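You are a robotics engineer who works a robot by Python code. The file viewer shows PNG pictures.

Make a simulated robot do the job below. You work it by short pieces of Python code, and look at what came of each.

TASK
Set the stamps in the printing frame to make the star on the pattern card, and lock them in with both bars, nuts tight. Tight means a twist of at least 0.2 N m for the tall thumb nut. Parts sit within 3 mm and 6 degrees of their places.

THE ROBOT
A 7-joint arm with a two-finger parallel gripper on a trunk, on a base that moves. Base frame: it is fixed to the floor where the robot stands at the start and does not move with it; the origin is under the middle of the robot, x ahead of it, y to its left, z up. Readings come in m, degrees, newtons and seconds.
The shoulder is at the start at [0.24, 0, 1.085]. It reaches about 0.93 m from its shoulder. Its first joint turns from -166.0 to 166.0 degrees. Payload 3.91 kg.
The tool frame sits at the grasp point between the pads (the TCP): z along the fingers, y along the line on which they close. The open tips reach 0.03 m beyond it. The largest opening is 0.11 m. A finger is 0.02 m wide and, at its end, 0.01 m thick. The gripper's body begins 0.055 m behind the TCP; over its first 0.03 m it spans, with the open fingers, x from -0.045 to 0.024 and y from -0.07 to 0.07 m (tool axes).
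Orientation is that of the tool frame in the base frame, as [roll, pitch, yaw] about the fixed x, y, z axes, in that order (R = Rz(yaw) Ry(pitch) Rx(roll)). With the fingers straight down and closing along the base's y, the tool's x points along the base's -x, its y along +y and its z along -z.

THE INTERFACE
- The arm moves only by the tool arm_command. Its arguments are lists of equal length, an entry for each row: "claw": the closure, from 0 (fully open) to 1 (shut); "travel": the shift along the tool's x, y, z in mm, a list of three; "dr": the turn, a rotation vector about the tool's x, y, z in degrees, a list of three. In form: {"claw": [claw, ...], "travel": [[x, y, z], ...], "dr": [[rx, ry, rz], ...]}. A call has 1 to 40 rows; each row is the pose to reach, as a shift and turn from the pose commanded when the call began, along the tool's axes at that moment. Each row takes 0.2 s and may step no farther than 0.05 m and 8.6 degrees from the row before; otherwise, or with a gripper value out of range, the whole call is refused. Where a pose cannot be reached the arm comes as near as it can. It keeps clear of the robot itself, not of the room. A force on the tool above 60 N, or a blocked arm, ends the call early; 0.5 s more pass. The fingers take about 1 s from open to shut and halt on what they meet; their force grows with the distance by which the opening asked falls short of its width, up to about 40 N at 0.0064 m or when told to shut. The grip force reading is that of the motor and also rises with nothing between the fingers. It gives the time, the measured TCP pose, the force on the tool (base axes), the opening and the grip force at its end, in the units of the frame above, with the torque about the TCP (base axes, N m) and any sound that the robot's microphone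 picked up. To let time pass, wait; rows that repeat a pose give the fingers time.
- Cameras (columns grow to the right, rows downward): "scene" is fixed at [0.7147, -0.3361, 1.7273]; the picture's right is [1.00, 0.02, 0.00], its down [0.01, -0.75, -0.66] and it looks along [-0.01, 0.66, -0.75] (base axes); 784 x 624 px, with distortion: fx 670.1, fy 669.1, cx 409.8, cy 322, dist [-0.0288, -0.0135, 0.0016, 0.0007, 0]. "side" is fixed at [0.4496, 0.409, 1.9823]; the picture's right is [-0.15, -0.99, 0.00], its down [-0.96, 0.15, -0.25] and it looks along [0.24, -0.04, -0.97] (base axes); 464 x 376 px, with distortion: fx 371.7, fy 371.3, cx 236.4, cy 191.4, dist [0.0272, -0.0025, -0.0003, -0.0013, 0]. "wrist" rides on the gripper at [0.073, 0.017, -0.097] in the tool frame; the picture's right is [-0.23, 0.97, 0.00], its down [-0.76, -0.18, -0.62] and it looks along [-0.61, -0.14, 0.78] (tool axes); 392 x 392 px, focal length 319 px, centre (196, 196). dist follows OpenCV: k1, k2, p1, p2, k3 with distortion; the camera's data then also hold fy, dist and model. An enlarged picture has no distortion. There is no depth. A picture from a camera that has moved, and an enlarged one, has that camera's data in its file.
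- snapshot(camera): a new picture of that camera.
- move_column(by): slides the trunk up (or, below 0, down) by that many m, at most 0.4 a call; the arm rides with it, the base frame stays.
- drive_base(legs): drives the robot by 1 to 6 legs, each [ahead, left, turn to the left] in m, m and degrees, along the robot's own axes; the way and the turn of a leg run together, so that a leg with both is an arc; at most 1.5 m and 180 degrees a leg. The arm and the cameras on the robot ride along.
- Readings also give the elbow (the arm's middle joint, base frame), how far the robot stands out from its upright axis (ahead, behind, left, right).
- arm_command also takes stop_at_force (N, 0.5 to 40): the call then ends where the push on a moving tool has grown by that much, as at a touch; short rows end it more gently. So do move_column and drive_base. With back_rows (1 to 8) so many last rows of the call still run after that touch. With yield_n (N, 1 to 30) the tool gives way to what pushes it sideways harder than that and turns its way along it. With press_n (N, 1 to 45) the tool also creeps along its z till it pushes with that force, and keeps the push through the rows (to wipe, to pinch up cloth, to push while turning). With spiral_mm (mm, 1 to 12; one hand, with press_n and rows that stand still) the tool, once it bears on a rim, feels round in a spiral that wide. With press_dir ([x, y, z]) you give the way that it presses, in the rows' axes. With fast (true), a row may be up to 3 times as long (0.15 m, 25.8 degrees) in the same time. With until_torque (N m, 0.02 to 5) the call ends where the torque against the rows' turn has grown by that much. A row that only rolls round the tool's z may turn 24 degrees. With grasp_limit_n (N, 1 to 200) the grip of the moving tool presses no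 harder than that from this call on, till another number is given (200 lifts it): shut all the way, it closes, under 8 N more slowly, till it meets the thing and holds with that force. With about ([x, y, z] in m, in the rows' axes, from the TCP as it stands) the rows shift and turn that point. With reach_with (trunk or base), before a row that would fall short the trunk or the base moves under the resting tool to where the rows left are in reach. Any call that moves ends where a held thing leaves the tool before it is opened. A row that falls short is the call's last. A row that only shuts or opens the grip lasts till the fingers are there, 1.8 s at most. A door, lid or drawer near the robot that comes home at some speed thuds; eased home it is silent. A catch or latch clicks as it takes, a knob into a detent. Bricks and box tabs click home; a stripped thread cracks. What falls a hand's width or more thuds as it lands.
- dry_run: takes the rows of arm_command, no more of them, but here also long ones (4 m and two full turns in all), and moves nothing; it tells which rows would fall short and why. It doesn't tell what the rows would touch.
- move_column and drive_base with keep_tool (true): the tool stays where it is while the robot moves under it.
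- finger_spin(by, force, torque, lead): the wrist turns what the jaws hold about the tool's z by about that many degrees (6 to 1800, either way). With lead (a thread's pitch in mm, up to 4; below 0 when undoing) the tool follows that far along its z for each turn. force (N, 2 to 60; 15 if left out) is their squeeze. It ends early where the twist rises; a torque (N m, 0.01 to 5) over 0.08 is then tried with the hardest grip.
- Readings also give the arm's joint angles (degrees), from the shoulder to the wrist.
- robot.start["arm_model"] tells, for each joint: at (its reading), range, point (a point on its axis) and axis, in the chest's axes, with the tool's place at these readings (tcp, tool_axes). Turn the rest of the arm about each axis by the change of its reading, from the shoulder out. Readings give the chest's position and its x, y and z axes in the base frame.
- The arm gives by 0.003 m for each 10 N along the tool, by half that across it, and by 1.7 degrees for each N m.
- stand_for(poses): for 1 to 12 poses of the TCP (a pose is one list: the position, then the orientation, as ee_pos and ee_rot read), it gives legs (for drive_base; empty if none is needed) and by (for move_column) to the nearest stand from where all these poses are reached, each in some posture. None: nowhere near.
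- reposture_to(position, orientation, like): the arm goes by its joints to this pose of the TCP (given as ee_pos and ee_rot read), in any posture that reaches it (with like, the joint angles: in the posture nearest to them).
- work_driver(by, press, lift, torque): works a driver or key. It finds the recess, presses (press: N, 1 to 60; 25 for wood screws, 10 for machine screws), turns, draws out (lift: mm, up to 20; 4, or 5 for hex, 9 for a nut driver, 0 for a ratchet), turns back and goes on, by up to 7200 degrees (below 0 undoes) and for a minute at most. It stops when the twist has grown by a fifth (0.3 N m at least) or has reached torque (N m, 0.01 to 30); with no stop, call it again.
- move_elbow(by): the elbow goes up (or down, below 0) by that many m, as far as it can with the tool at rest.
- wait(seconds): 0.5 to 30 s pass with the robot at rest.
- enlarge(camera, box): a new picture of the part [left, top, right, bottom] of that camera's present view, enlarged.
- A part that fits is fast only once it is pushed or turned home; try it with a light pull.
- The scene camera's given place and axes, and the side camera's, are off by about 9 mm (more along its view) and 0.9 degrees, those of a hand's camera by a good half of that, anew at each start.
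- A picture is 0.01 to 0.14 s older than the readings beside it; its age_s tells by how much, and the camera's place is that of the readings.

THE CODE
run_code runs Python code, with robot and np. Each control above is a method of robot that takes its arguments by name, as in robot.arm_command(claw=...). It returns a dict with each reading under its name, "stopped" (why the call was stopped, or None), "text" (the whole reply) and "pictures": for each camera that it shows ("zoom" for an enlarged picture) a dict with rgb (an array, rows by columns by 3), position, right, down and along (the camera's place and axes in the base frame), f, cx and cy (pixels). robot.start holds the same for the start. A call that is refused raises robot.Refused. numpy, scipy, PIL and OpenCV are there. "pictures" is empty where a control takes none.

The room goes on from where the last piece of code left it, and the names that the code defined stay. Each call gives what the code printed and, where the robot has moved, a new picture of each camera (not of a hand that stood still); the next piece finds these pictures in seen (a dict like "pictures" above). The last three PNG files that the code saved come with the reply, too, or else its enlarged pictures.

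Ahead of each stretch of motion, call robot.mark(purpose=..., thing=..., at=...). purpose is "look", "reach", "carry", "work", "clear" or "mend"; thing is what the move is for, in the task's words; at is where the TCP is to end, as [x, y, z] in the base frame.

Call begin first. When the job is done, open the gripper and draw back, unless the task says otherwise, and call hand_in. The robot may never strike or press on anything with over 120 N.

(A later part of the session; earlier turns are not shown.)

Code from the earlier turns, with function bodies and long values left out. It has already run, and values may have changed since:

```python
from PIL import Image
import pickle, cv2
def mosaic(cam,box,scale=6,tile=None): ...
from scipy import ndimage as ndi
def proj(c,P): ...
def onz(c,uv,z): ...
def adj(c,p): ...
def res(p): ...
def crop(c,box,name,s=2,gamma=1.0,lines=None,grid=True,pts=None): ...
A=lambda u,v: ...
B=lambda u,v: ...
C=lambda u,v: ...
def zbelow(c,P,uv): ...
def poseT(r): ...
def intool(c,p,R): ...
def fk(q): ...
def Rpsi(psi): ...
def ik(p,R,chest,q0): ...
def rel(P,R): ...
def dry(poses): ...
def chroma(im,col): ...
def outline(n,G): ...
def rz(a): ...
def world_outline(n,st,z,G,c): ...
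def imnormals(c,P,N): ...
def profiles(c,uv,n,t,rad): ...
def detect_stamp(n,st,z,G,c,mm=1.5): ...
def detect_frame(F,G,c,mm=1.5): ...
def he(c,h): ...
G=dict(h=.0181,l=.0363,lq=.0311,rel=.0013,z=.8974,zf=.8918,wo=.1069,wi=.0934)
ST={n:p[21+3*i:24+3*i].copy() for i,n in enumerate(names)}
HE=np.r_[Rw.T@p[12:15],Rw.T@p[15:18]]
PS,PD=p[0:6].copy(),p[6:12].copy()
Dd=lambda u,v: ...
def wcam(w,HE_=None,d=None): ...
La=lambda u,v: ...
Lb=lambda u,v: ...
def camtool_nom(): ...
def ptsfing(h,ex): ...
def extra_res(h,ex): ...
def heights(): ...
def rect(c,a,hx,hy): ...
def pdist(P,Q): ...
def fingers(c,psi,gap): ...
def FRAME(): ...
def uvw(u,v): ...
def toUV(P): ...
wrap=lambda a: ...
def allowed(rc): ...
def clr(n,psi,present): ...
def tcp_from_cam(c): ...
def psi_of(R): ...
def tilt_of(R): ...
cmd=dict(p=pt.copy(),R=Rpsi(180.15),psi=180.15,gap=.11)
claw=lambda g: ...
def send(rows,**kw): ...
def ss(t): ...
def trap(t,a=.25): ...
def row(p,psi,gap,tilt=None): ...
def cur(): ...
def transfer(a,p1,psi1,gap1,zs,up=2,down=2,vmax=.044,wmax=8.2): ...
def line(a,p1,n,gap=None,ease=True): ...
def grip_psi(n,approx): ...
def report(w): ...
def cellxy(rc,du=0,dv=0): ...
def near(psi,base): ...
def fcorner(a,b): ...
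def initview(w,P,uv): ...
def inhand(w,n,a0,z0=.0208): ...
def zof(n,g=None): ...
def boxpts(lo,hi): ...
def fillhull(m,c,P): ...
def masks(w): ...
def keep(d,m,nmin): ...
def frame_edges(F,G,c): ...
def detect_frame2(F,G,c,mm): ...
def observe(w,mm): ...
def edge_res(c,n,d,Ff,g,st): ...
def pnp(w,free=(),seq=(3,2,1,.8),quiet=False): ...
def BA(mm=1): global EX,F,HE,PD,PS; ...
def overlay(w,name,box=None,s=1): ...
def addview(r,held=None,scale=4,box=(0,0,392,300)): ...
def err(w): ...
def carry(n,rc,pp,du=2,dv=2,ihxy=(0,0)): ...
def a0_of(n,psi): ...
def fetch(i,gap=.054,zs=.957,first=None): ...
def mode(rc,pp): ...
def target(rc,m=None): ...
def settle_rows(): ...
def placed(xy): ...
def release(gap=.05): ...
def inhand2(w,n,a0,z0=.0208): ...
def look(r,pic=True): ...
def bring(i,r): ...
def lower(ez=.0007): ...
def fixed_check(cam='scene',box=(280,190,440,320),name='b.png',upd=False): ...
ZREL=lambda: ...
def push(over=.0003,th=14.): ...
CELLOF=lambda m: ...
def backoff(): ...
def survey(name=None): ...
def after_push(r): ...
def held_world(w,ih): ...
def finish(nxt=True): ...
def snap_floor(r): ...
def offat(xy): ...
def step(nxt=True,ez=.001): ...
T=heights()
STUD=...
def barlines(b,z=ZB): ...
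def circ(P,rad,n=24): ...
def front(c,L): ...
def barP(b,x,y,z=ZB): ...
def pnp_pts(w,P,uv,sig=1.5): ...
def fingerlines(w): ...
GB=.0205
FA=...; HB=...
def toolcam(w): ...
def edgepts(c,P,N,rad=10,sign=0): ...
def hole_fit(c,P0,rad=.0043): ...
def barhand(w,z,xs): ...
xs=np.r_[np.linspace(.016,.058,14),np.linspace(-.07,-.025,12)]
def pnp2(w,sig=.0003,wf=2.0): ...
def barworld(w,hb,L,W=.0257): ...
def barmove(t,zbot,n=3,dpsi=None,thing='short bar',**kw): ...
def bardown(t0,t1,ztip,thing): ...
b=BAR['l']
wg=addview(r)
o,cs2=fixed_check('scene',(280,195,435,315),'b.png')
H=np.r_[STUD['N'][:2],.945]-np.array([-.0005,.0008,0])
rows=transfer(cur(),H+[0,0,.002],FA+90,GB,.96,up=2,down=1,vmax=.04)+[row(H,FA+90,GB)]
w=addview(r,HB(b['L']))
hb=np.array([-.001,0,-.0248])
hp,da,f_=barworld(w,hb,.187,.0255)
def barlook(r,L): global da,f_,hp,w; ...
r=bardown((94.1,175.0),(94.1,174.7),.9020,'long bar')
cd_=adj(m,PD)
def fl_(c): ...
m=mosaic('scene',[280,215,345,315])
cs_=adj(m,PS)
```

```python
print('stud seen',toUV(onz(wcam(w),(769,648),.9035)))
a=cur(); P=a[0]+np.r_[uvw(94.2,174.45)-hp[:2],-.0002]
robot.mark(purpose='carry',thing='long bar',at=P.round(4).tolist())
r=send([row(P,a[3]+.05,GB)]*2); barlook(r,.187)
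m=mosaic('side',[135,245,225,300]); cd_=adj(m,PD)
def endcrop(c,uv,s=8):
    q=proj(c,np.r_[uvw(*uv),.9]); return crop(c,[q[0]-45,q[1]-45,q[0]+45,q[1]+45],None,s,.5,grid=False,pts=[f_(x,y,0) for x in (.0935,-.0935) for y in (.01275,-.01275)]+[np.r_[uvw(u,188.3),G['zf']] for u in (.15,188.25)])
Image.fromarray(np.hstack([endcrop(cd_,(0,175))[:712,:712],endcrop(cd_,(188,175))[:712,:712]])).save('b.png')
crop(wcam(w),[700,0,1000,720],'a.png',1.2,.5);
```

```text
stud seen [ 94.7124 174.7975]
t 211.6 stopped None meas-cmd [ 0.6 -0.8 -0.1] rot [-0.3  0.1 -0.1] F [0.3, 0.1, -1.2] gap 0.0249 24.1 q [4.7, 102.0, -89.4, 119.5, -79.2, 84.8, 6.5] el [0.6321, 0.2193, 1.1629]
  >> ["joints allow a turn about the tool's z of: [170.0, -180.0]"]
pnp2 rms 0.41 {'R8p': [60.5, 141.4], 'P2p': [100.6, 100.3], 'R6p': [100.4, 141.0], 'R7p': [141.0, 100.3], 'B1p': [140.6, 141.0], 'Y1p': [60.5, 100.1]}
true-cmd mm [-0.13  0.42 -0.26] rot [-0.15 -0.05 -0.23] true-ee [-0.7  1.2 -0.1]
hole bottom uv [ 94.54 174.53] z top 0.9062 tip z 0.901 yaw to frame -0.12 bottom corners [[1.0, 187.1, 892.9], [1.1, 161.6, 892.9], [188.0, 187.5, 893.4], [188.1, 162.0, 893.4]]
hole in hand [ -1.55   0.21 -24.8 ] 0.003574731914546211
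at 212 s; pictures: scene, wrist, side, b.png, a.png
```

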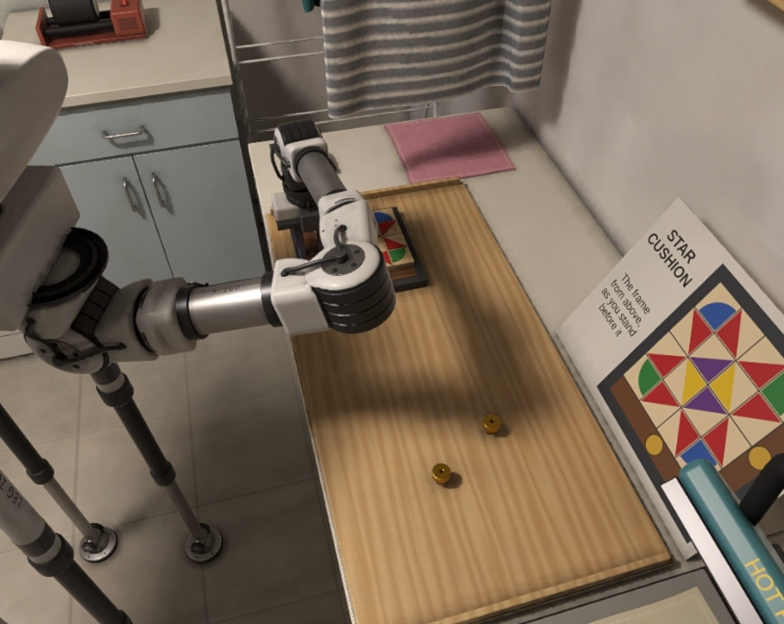

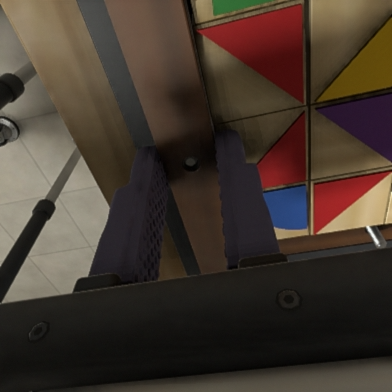

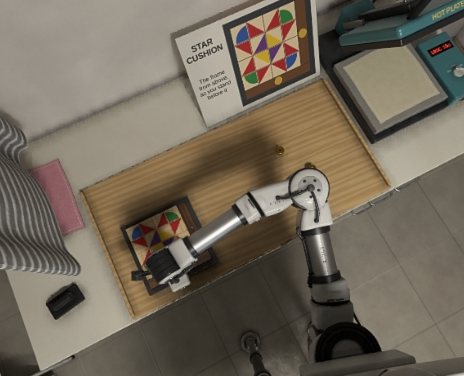

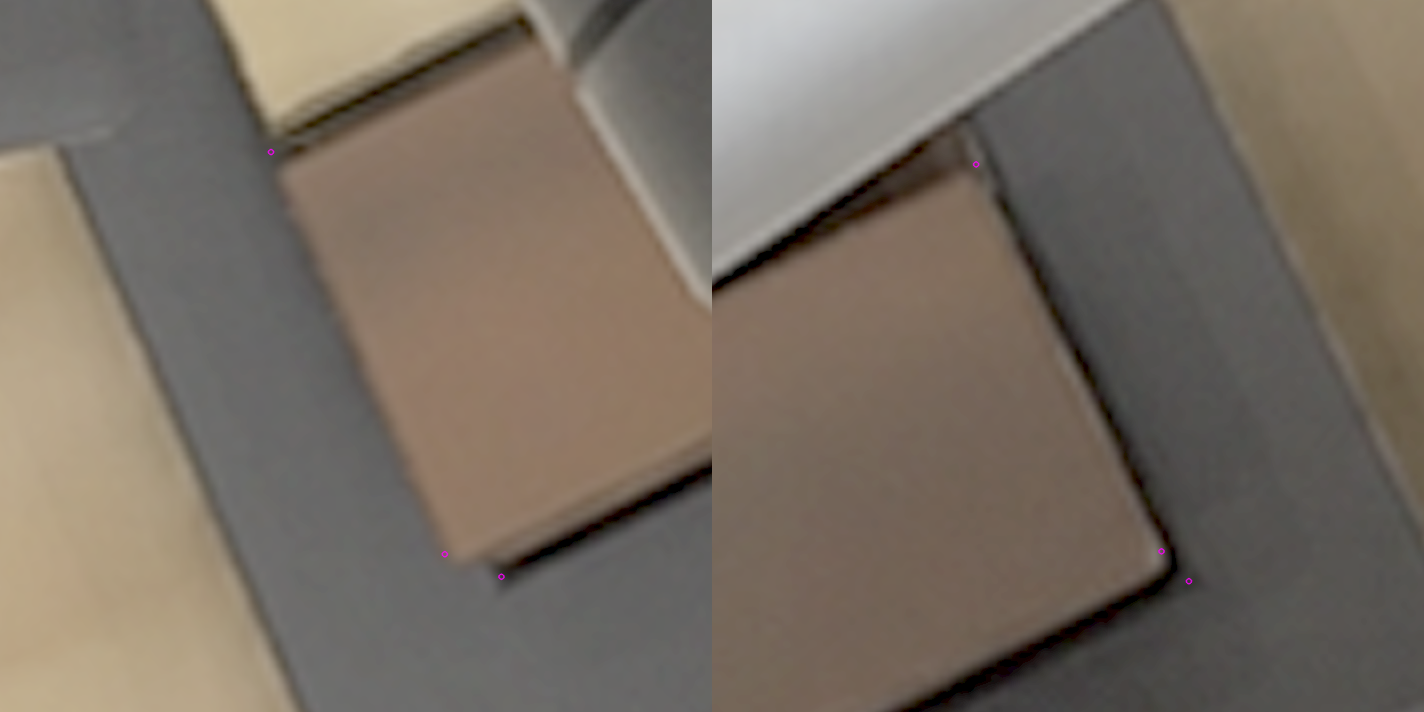

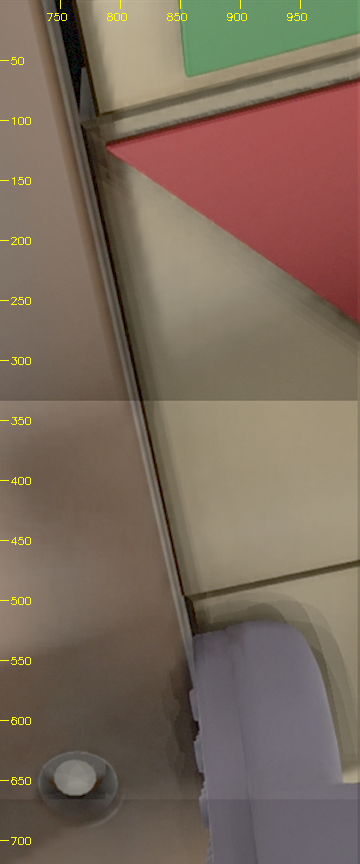

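```python
a=cur(); robot.mark(purpose='clear',thing='long bar',at=(a[0]+[0,0,.02]).round(4).tolist())
r=send([row(a[0],a[3],.034)])
w=addview(r); pnp(w); overlay(w,'a.png',box=[300,0,1568,1100],s=1); wN=w
m=mosaic('side',[135,245,225,300]); cd_=adj(m,PD); crop(cd_,[0,0,540,330],'b.png',2,.5);
```

```text
t 212.3 stopped None meas-cmd [ 0.6 -0.7 -0.3] rot [-0.3  0.1 -0.1] F [-0.2, -0.1, 0.8] gap 0.0342 0.0 q [4.7, 102.0, -89.4, 119.5, -79.2, 84.8, 6.5] el [0.6299, 0.2195, 1.1635]
  >> ['mean force: [-0.32, 0.24, -0.15]', "joints allow a turn about the tool's z of: [170.0, -180.0]"]
pnp {'R8p': 24, 'P2p': 15, 'R6p': 10, 'R7p': 22, 'Y1p': 13, 'F': 34} rms 0.76 d [ 1.1 -0.5 -0.2] [-0.05 -0.12  0.04]
true-cmd mm [-0.06  0.06 -0.58] rot [-0.16 -0.13 -0.13] true-ee [-0.6  0.7 -0.3]
at 212 s; pictures: scene, wrist, side, a.png, b.png
```

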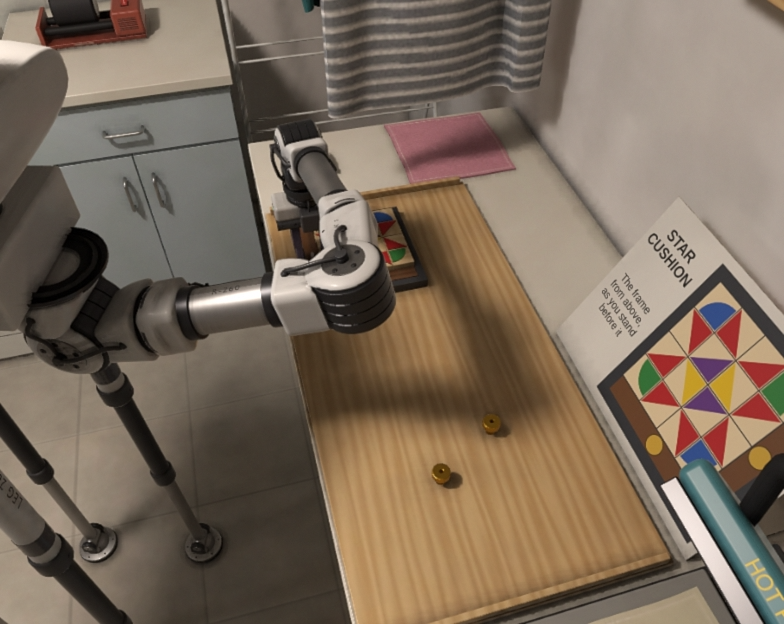

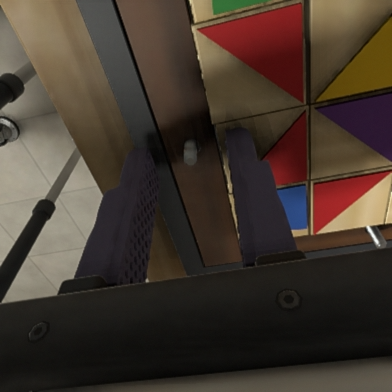

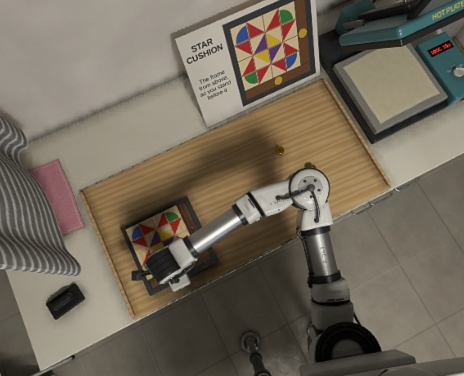

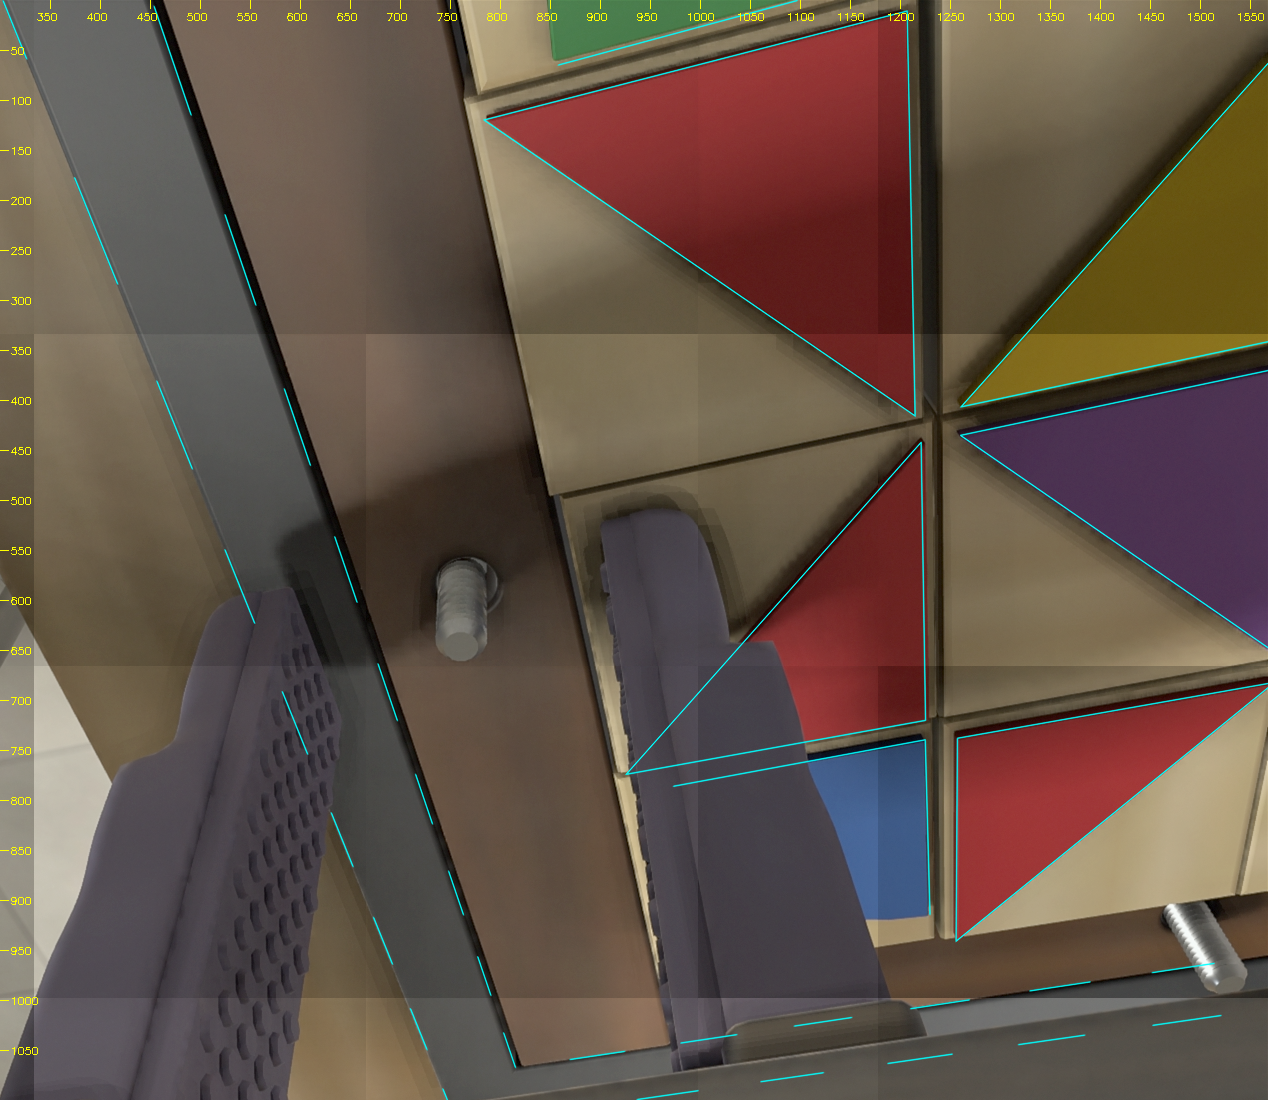

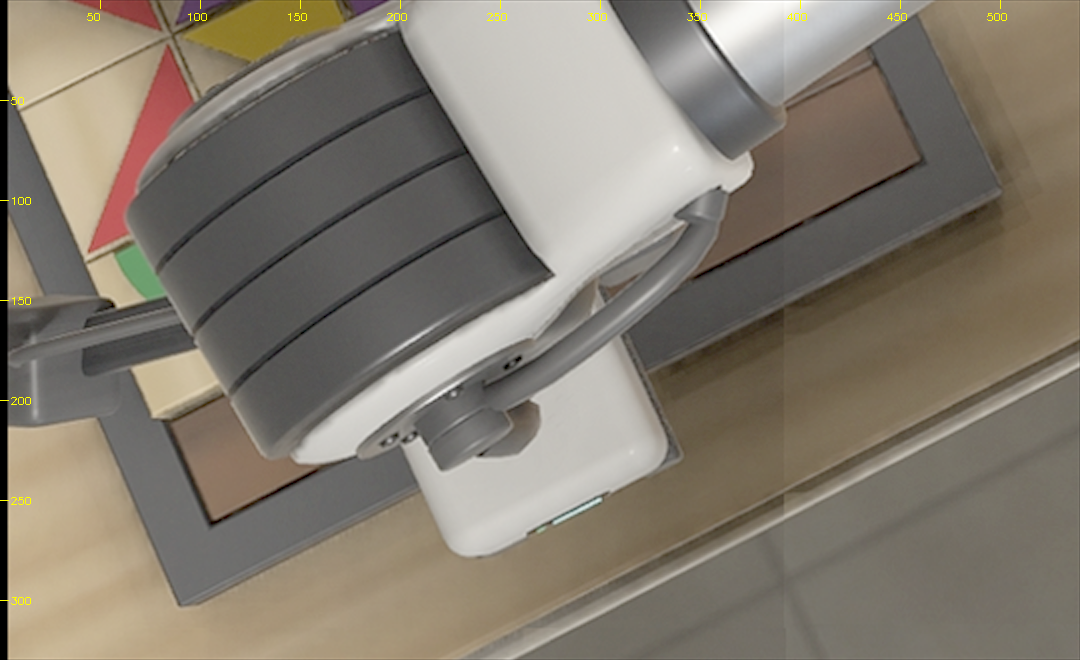

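```python
NUT={'1':T['nut1'].copy(),'2':T['nut2'].copy()}; ZN=.898
def tonut(k_,psi):
    H=np.r_[NUT[k_][:2],ZN+.03+.002]-[.0002,.0003,0]
    rows=transfer(cur(),H+[0,0,.003],psi,.042,.965,up=2,down=1)+[row(H,psi,.042)]
    robot.mark(purpose='reach',thing='thumb nut',at=[*NUT[k_][:2].round(4),ZN+.02]); return send(rows)
r=tonut('1',150)
w=addview(r); c=wcam(w); crop(c,[450,350,1150,950],'a.png',1.5,.6,lines=circ(np.r_[NUT['1'][:2],ZN],.013)+circ(np.r_[NUT['1'][:2],ZN],.0033)+circ(np.r_[NUT['1'][:2],.8715],.0065))
o,cs2=fixed_check('scene',(280,195,435,315),'b.png')
# thread pitch from the stud's ridges
cc=wcam(wN); zs_=np.arange(.893,.902,.00005); P=STUD['R'].copy(); d=cc['position']-P; d[2]=0; d/=np.linalg.norm(d)
uv=proj(cc,np.c_[np.tile(P[:2]+d[:2]*.003,(len(zs_),1)),zs_]); g=cv2.remap(cc['rgb'],uv[None,:,0].astype(np.float32),uv[None,:,1].astype(np.float32),cv2.INTER_LINEAR)[0].mean(1)
g=g-ndi.gaussian_filter1d(g,20); ps_=np.arange(.0005,.0025,.00001); sp=[abs((g*np.exp(2j*np.pi*zs_/p_)).sum()) for p_ in ps_]; print('ridge pitch',ps_[np.argmax(sp)])
```

```text
t 216.2 stopped None meas-cmd [-1.3 -1.6  0.6] rot [ 0.2  0.2 -0.4] F [0.3, -0.2, -0.5] gap 0.042 0.1 q [46.4, 92.9, -85.9, 92.2, -86.6, 93.9, -103.6] el [0.551, -0.0244, 1.1109]
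  >> ["joints allow a turn about the tool's z of: [280.0, -60.0]"]
scene {'B1p': [140.8, 141.0, 0.5], 'B2p': [20.5, 20.3, -0.0], 'G1p': [20.7, 140.4, 0.0], 'P1p': [60.7, 60.3, 0.1], 'P2p': [100.8, 100.2, 0.2], 'R1p': [60.6, 20.3, 0.1], 'R2p': [20.7, 100.4, 0.1], 'R3p': [141.4, 60.0, 0.1], 'R4p': [20.5, 60.0, 0.1], 'R5p': [101.3, 20.3, 0.2], 'R6p': [100.9, 140.6, 0.1], 'R7p': [141.2, 100.3, 0.1], 'R8p': [60.7, 141.7, 0.2], 'Y1p': [60.7, 99.8, 0.2]}
ridge pitch 0.0010000000000000013
at 216 s; pictures: scene, wrist, side, a.png, b.png
```

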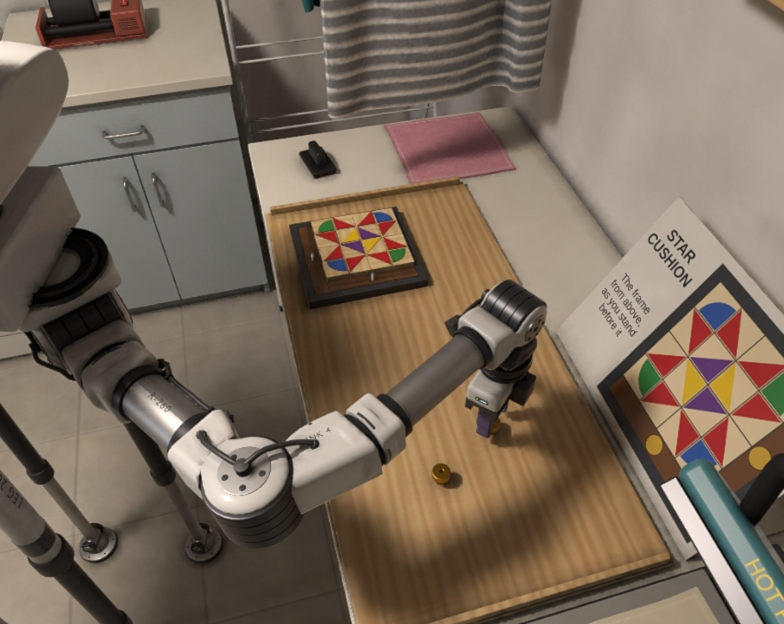

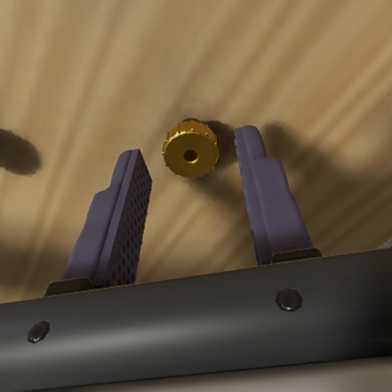

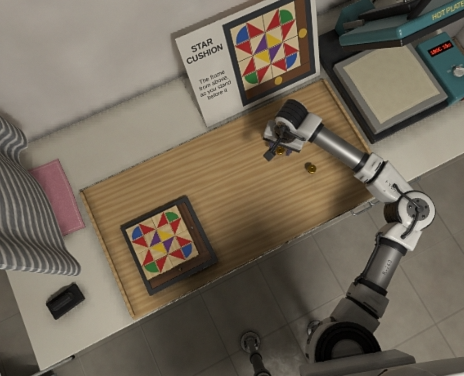

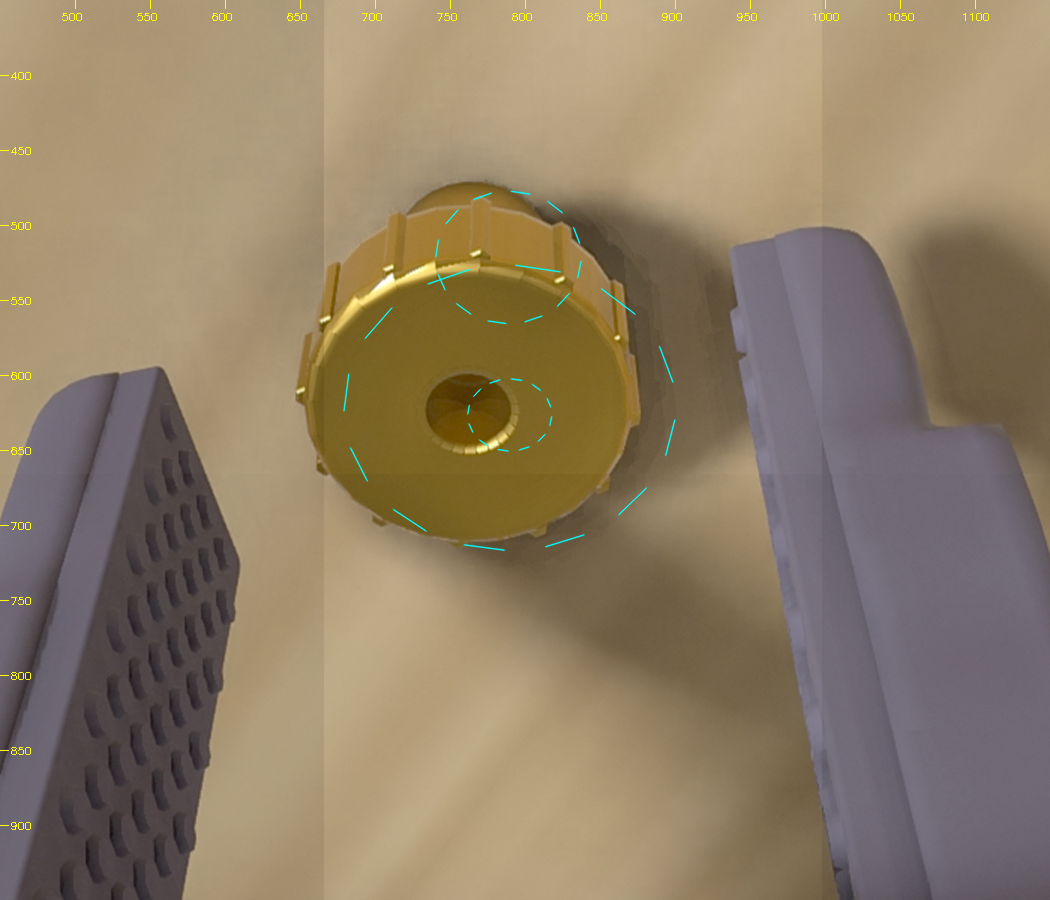

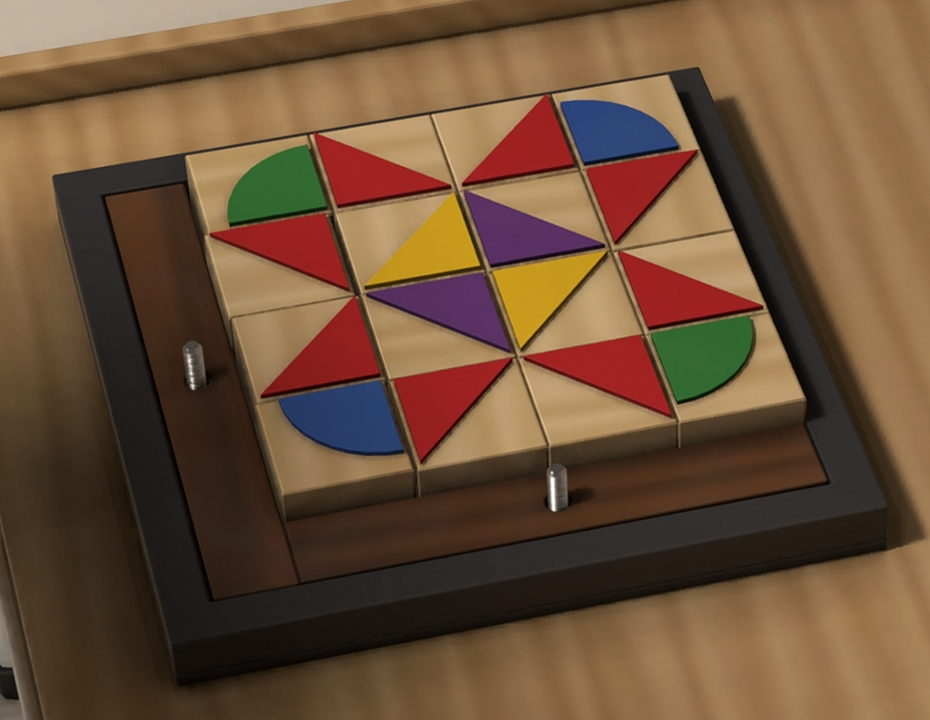

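```python
def zread(w): return (w['r']['ee_pos'][2]+tcp_from_cam(he(w['c'],HE))[0][2])/2
zt_=zread(w); q=onz(toolcam(w),(764,624),ZN-zt_); print('tcp z',zt_,'nut in hand',q*1000)
GN=.0215
def gripnut(q,zt_):
    a=cur(); P=a[0]+np.r_[rz(np.radians(a[3]))@q[:2],(ZN+.03-.0095)-zt_+.0006]
    rows=[row(np.r_[P[:2],a[0][2]+(P[2]-a[0][2])*s_],a[3],.042) for s_ in (.2,.6,.9,1)]+[row(P,a[3],GN)]
    robot.mark(purpose='reach',thing='thumb nut',at=P.round(4).tolist()); return send(rows)
r=gripnut(q,zt_)
wg=addview(r); zg=zread(wg); print(zg,(zg-ZN)*1000); tc=toolcam(wg)
crop(tc,[550,450,1000,900],'a.png',2,.6,lines=circ(np.r_[0,0,ZN-zg],.013)+circ(np.r_[0,0,ZN-zg],.0035)+circ(np.r_[0,0,ZN-zg-.0263],.0065));
```

```text
tcp z 0.9300528540712565 nut in hand [ -0.864    0.1459 -32.0529]
t 218.1 stopped None meas-cmd [ 0.3 -0.8  1.8] rot [ 0.2  0.2 -0.4] F [0.4, 0.1, 0.0] gap 0.0248 19.9 q [46.3, 92.3, -86.7, 92.1, -87.3, 93.2, -103.7] el [0.5523, -0.0289, 1.1021]
  >> ["joints allow a turn about the tool's z of: [280.0, -60.0]"]
0.9203038961953436 22.303896195343565
at 218 s; pictures: scene, wrist, side, a.png
```

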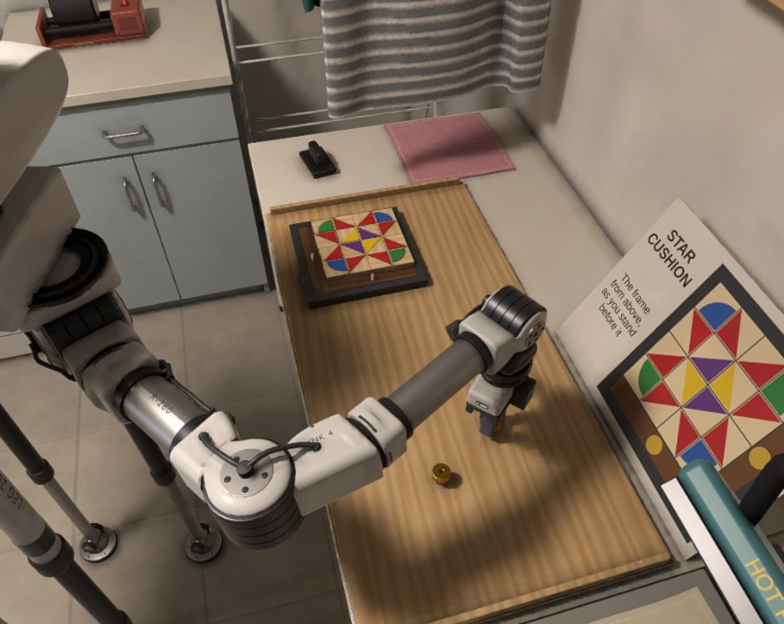

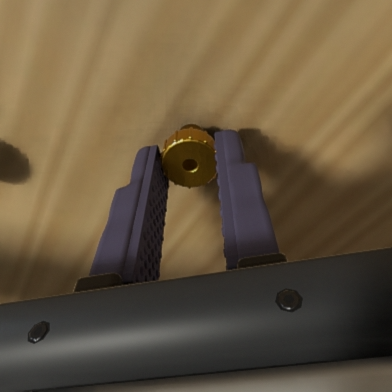

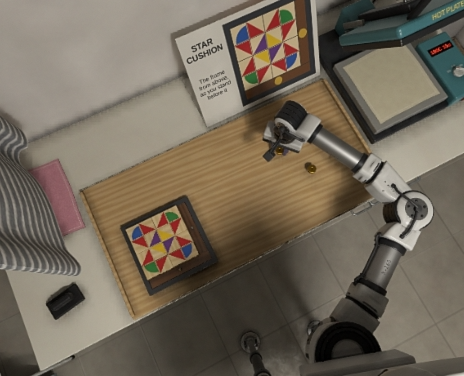

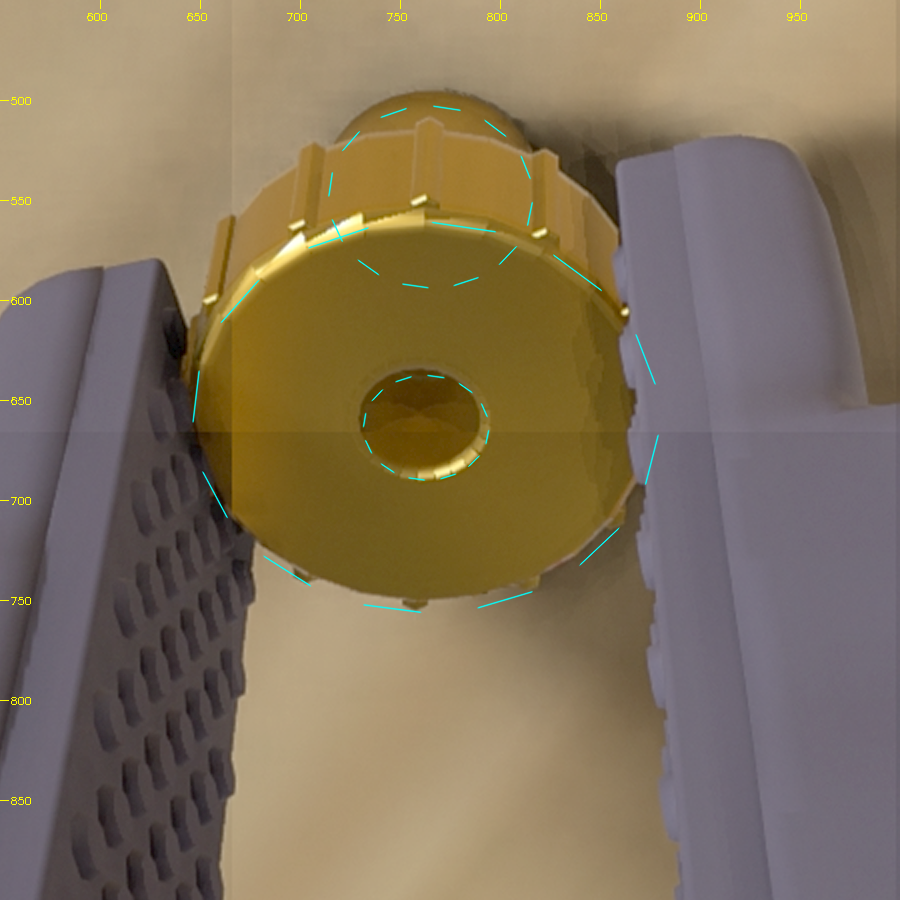

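```python
STUD['R']=np.r_[uvw(175.0,81.15),.9035]; STUD['N']=np.r_[uvw(94.2,175.0),.9035]
hn=onz(tc,(761,661.5),ZN-zg); print(hn*1000)
HN=((-.014,-.014,.02),(.014,.014,.05))
def tostud(k_,psi):
    H=np.r_[STUD[k_][:2]-rz(np.radians(psi))@hn[:2],.9035+.003+.0263-hn[2]]-np.array([-.0005,.0005,.0003])
    rows=transfer(cur(),H+[0,0,.002],psi,GN,.972,up=2,down=1,vmax=.04)+[row(H,psi,GN)]
    robot.mark(purpose='carry',thing='thumb nut',at=H.round(4).tolist()); return send(rows)
def nutlook(r,k_,pic=True):
    global w,hp
    w=addview(r,HN); pnp(w,quiet=True); pnp2(w); pt,Rt=tcp_from_cam(wcam(w)); Rf=Rt@np.diag([1,-1,-1.])
    hp=pt+Rf@(hn+[0,0,-.0263]); print('nut bottom uv',toUV(hp).round(2),'z',hp[2].round(4),'stud',toUV(STUD[k_]).round(2),'tcp',pt)
    c=wcam(w)
    if pic: crop(c,[500,380,1050,930],'a.png',1.6,.6,lines=circ(hp,.007)+circ(hp+[0,0,.0263],.0035)+circ(STUD[k_],.003)+circ(np.r_[STUD[k_][:2],.8898],.003))
r=tostud('R',228); nutlook(r,'R'); overlay(w,'b.png',s=.5);
```

```text
[  0.3356   0.0988 -22.3039]
t 221.8 stopped None meas-cmd [0.2 0.4 0.2] rot [ 0.1  0.  -0.3] F [-0.1, -0.1, -0.5] gap 0.0247 19.7 q [15.6, 94.7, -82.5, 111.2, -83.0, 95.1, -131.5] el [0.6302, 0.1498, 1.1216]
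  >> ["joints allow a turn about the tool's z of: [310.0, -40.0]"]
pnp2 rms 0.45 {'P2p': [100.4, 100.2], 'R6p': [100.3, 140.5], 'R7p': [140.8, 100.3], 'P1p': [60.5, 60.3], 'G2p': [141.0, 20.5], 'R4p': [20.4, 60.0], 'Y2p': [100.5, 60.4], 'R1p': [60.5, 20.4], 'B1p': [140.3, 140.9], 'Y1p': [60.5, 99.9]}
true-cmd mm [-0.67 -0.08 -0.65] rot [ 0.16 -0.06 -0.16] true-ee [-0.8 -0.5 -0.9]
nut bottom uv [175.38  81.41] z 0.9055 stud [175.    81.15] tcp [0.6278 0.5109 0.9541]
at 222 s; pictures: scene, wrist, side, a.png, b.png
```

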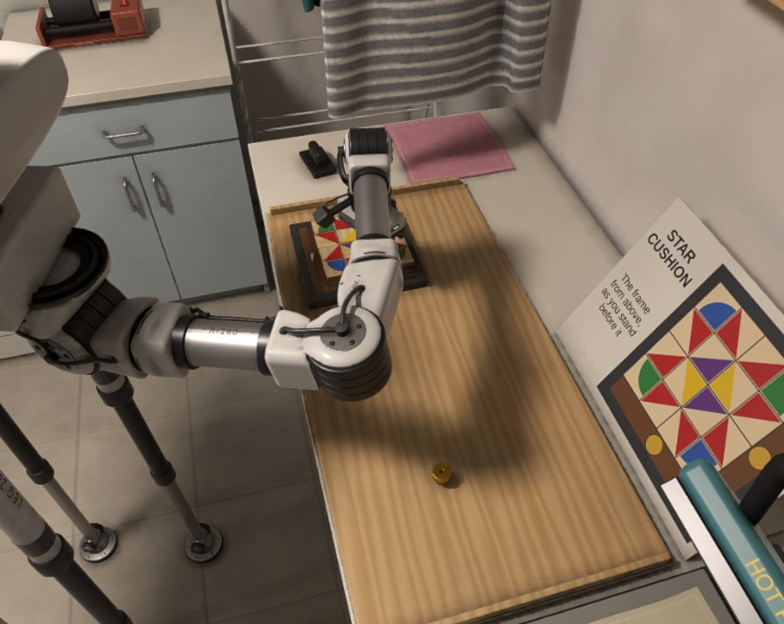

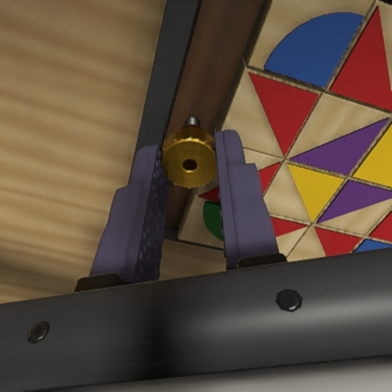

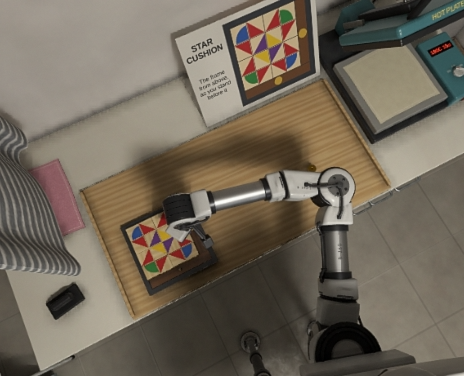

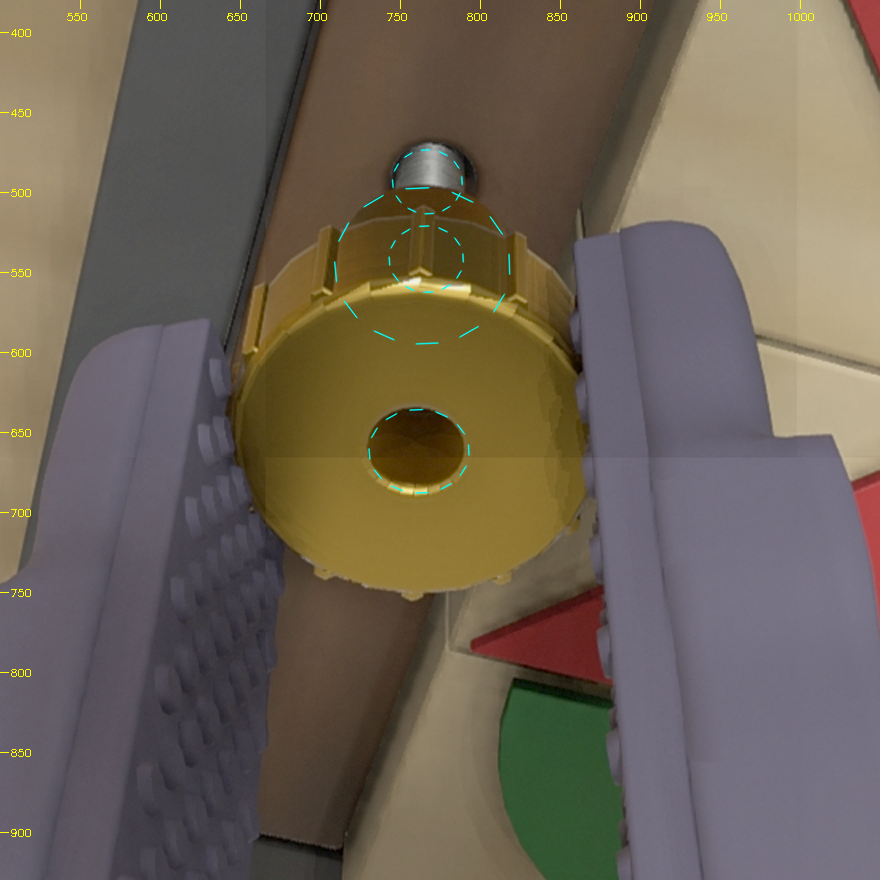

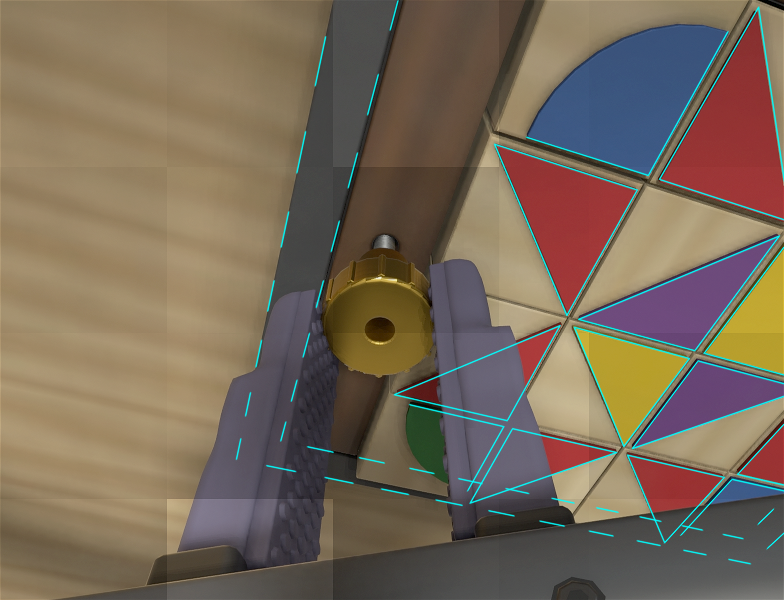

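```python
def nutdown(k_,depth):
    a=cur(); P=a[0]+np.r_[STUD[k_][:2]-hp[:2],0]; dz=hp[2]-(.9035-depth); n=int(np.ceil(dz/.0017))
    rows=[row(P-[0,0,dz*i/n],a[3],GN) for i in range(1,n+1)]
    robot.mark(purpose='carry',thing='thumb nut',at=rows[-1][0].round(4).tolist()); return send(rows,stop_at_force=3)
r=nutdown('R',.0132); print(r['text']); nutlook(r,'R')
```

```text
t 224.1 stopped stopped in row 9: the force on the tool changed by as much as was asked; the commanded pose now lies on the row's line, as far along as the tool got meas-cmd [ 0.1 -0.5  3.7] rot [ 0.1  0.  -0.3] F [0.2, 0.4, 1.2] gap 0.0247 19.6 q [15.6, 93.9, -83.6, 111.2, -84.1, 94.3, -131.6] el [0.6333, 0.1498, 1.1148]
  >> ["joints allow a turn about the tool's z of: [310.0, -40.0]", "stopped in row 9: the force on the tool changed by as much as was asked; the commanded pose now lies on the row's line, as far along as the tool got"]
clock: 224.1
ee_pos: [0.6287, 0.5109, 0.9433]
ee_rot: [179.9, 0.1, -132.3]
ft_force: [0.2, 0.4, 1.2]
wrist_torque: [0.03, 0.0, 0.05]
finger_gap: 0.0247
grip_force: 19.6
joint angles: [15.6, 93.9, -83.6, 111.2, -84.1, 94.3, -131.6]
elbow: [0.6333, 0.1498, 1.1148]
joints allow a turn about the tool's z of: [310.0, -40.0]
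trunk travel left (down, up): [-0.603, 0.08]
robot x, y, heading: [0.0358, 0.2107, 0.0]
stands out: [0.667, 0.34, 0.354, 0.34]
chest position: [0.1774, 0.211, 1.0888]
chest axes: [[1.0, 0.0015, 0.0], [-0.0015, 1.0, 0.0], [0.0, 0.0, 1.0]]
stopped in row 9: the force on the tool changed by as much as was asked; the commanded pose now lies on the row's line, as far along as the tool got
pnp2 rms 0.37 {'P2p': [100.4, 100.2], 'R6p': [100.3, 140.4], 'R7p': [140.8, 100.2], 'P1p': [60.5, 60.4], 'G2p': [141.0, 20.6], 'Y2p': [100.5, 60.4], 'R1p': [60.6, 20.5], 'B1p': [140.3, 140.8], 'Y1p': [60.6, 100.0]}
true-cmd mm [-0.1   0.69  3.11] rot [ 0.11 -0.05 -0.1 ] true-ee [-0.2  1.2 -0.6]
nut bottom uv [174.49  80.39] z 0.8941 stud [175.    81.15] tcp [0.6285 0.5121 0.9427]
at 224 s; pictures: scene, wrist, side, a.png
```

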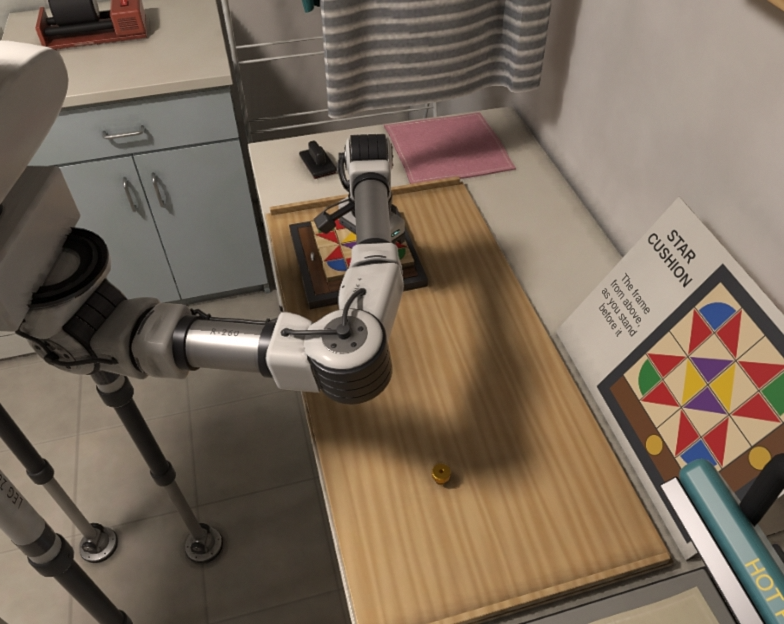

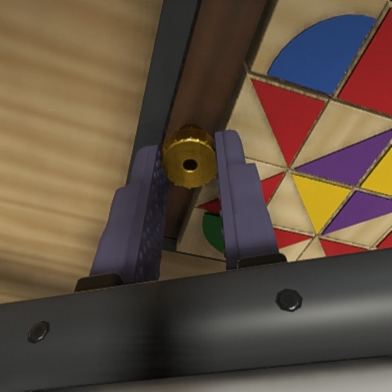

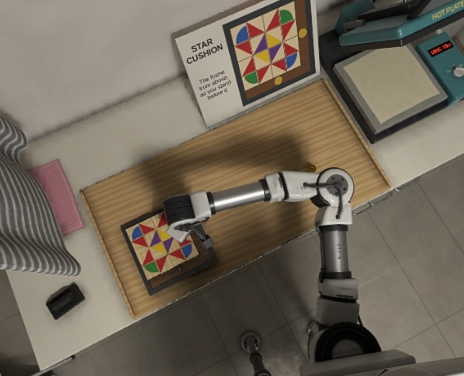

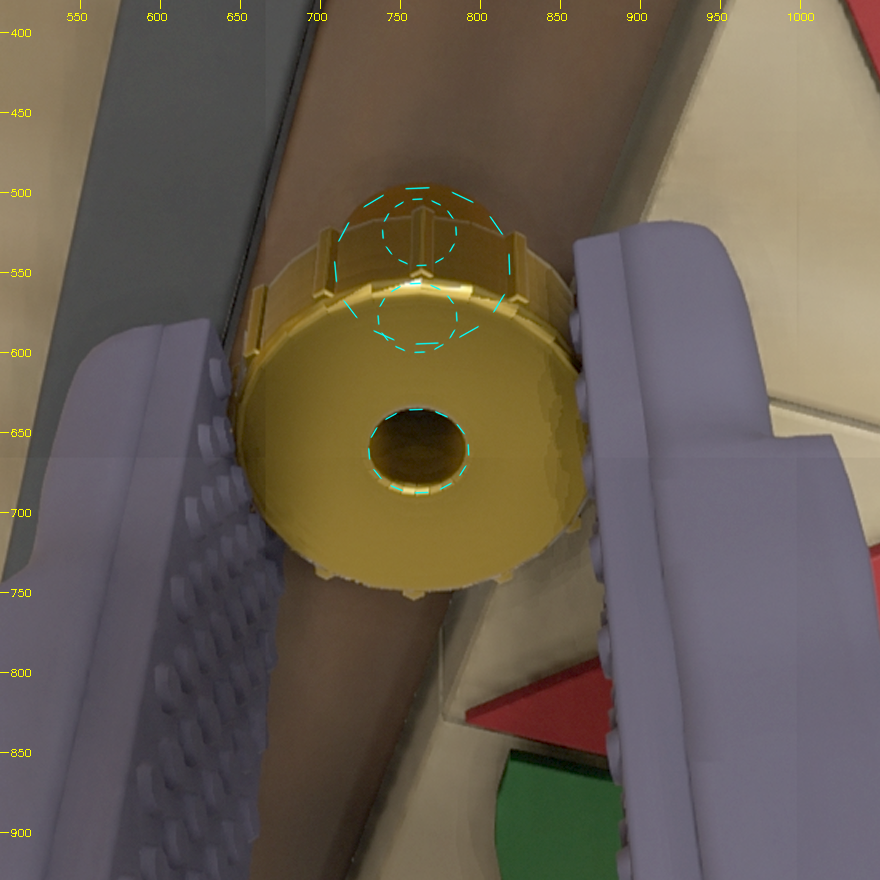

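```python
robot.mark(purpose='work',thing='thumb nut',at=[*STUD['R'][:2].round(4),.9385])
r=robot.finger_spin(by=1800,force=15,torque=0.32,lead=1.0); print(r['text'])
def resync(r,psi_hint=None):
    pm,Rm=poseT(r); q7_=r['joint angles'][6]; psi=psi_of(Rm); ref=228-(q7_+131.5); psi=ref+wrap(psi-ref)
    cmd.update(p=pm,R=Rpsi(psi),psi=psi,gap=r['finger_gap'])
resync(r); w=addview(r,HN); pnp(w); overlay(w,'a.png',box=[400,300,1200,1000],s=1.2)
```

```text
clock: 287.5
ee_pos: [0.6278, 0.5101, 0.941]
ee_rot: [179.9, 0.5, -62.4]
ft_force: [-0.1, 1.0, 0.5]
mean force: [0.19, 0.08, 0.09]
wrist_torque: [-0.01, 0.02, 0.02]
finger_gap: 0.0387
grip_force: 0.1
joint angles: [13.2, 123.9, -105.8, 111.4, -60.9, 65.0, 149.3]
elbow: [0.5803, 0.1763, 1.2804]
trunk travel left (down, up): [-0.603, 0.08]
robot x, y, heading: [0.0358, 0.2108, 0.0]
stands out: [0.652, 0.34, 0.345, 0.34]
chest position: [0.1779, 0.2124, 1.0855]
chest axes: [[1.0, 0.0015, 0.0], [-0.0015, 1.0, 0.0], [0.0, 0.0, 1.0]]
fingers rolled: 1190.0
strokes: 7
pnp {'R3p': 9, 'P2p': 20, 'R7p': 11, 'P1p': 9, 'Y2p': 17, 'F': 82} rms 0.64 d [-1.1 -0.6  1. ] [-0.01  0.1   0.14]
true-cmd mm [ 0.09  1.01 -0.16] rot [0.51 0.37 0.17] true-ee [ 0.1  1.  -0.2]
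at 288 s; pictures: scene, wrist, side, a.png
```

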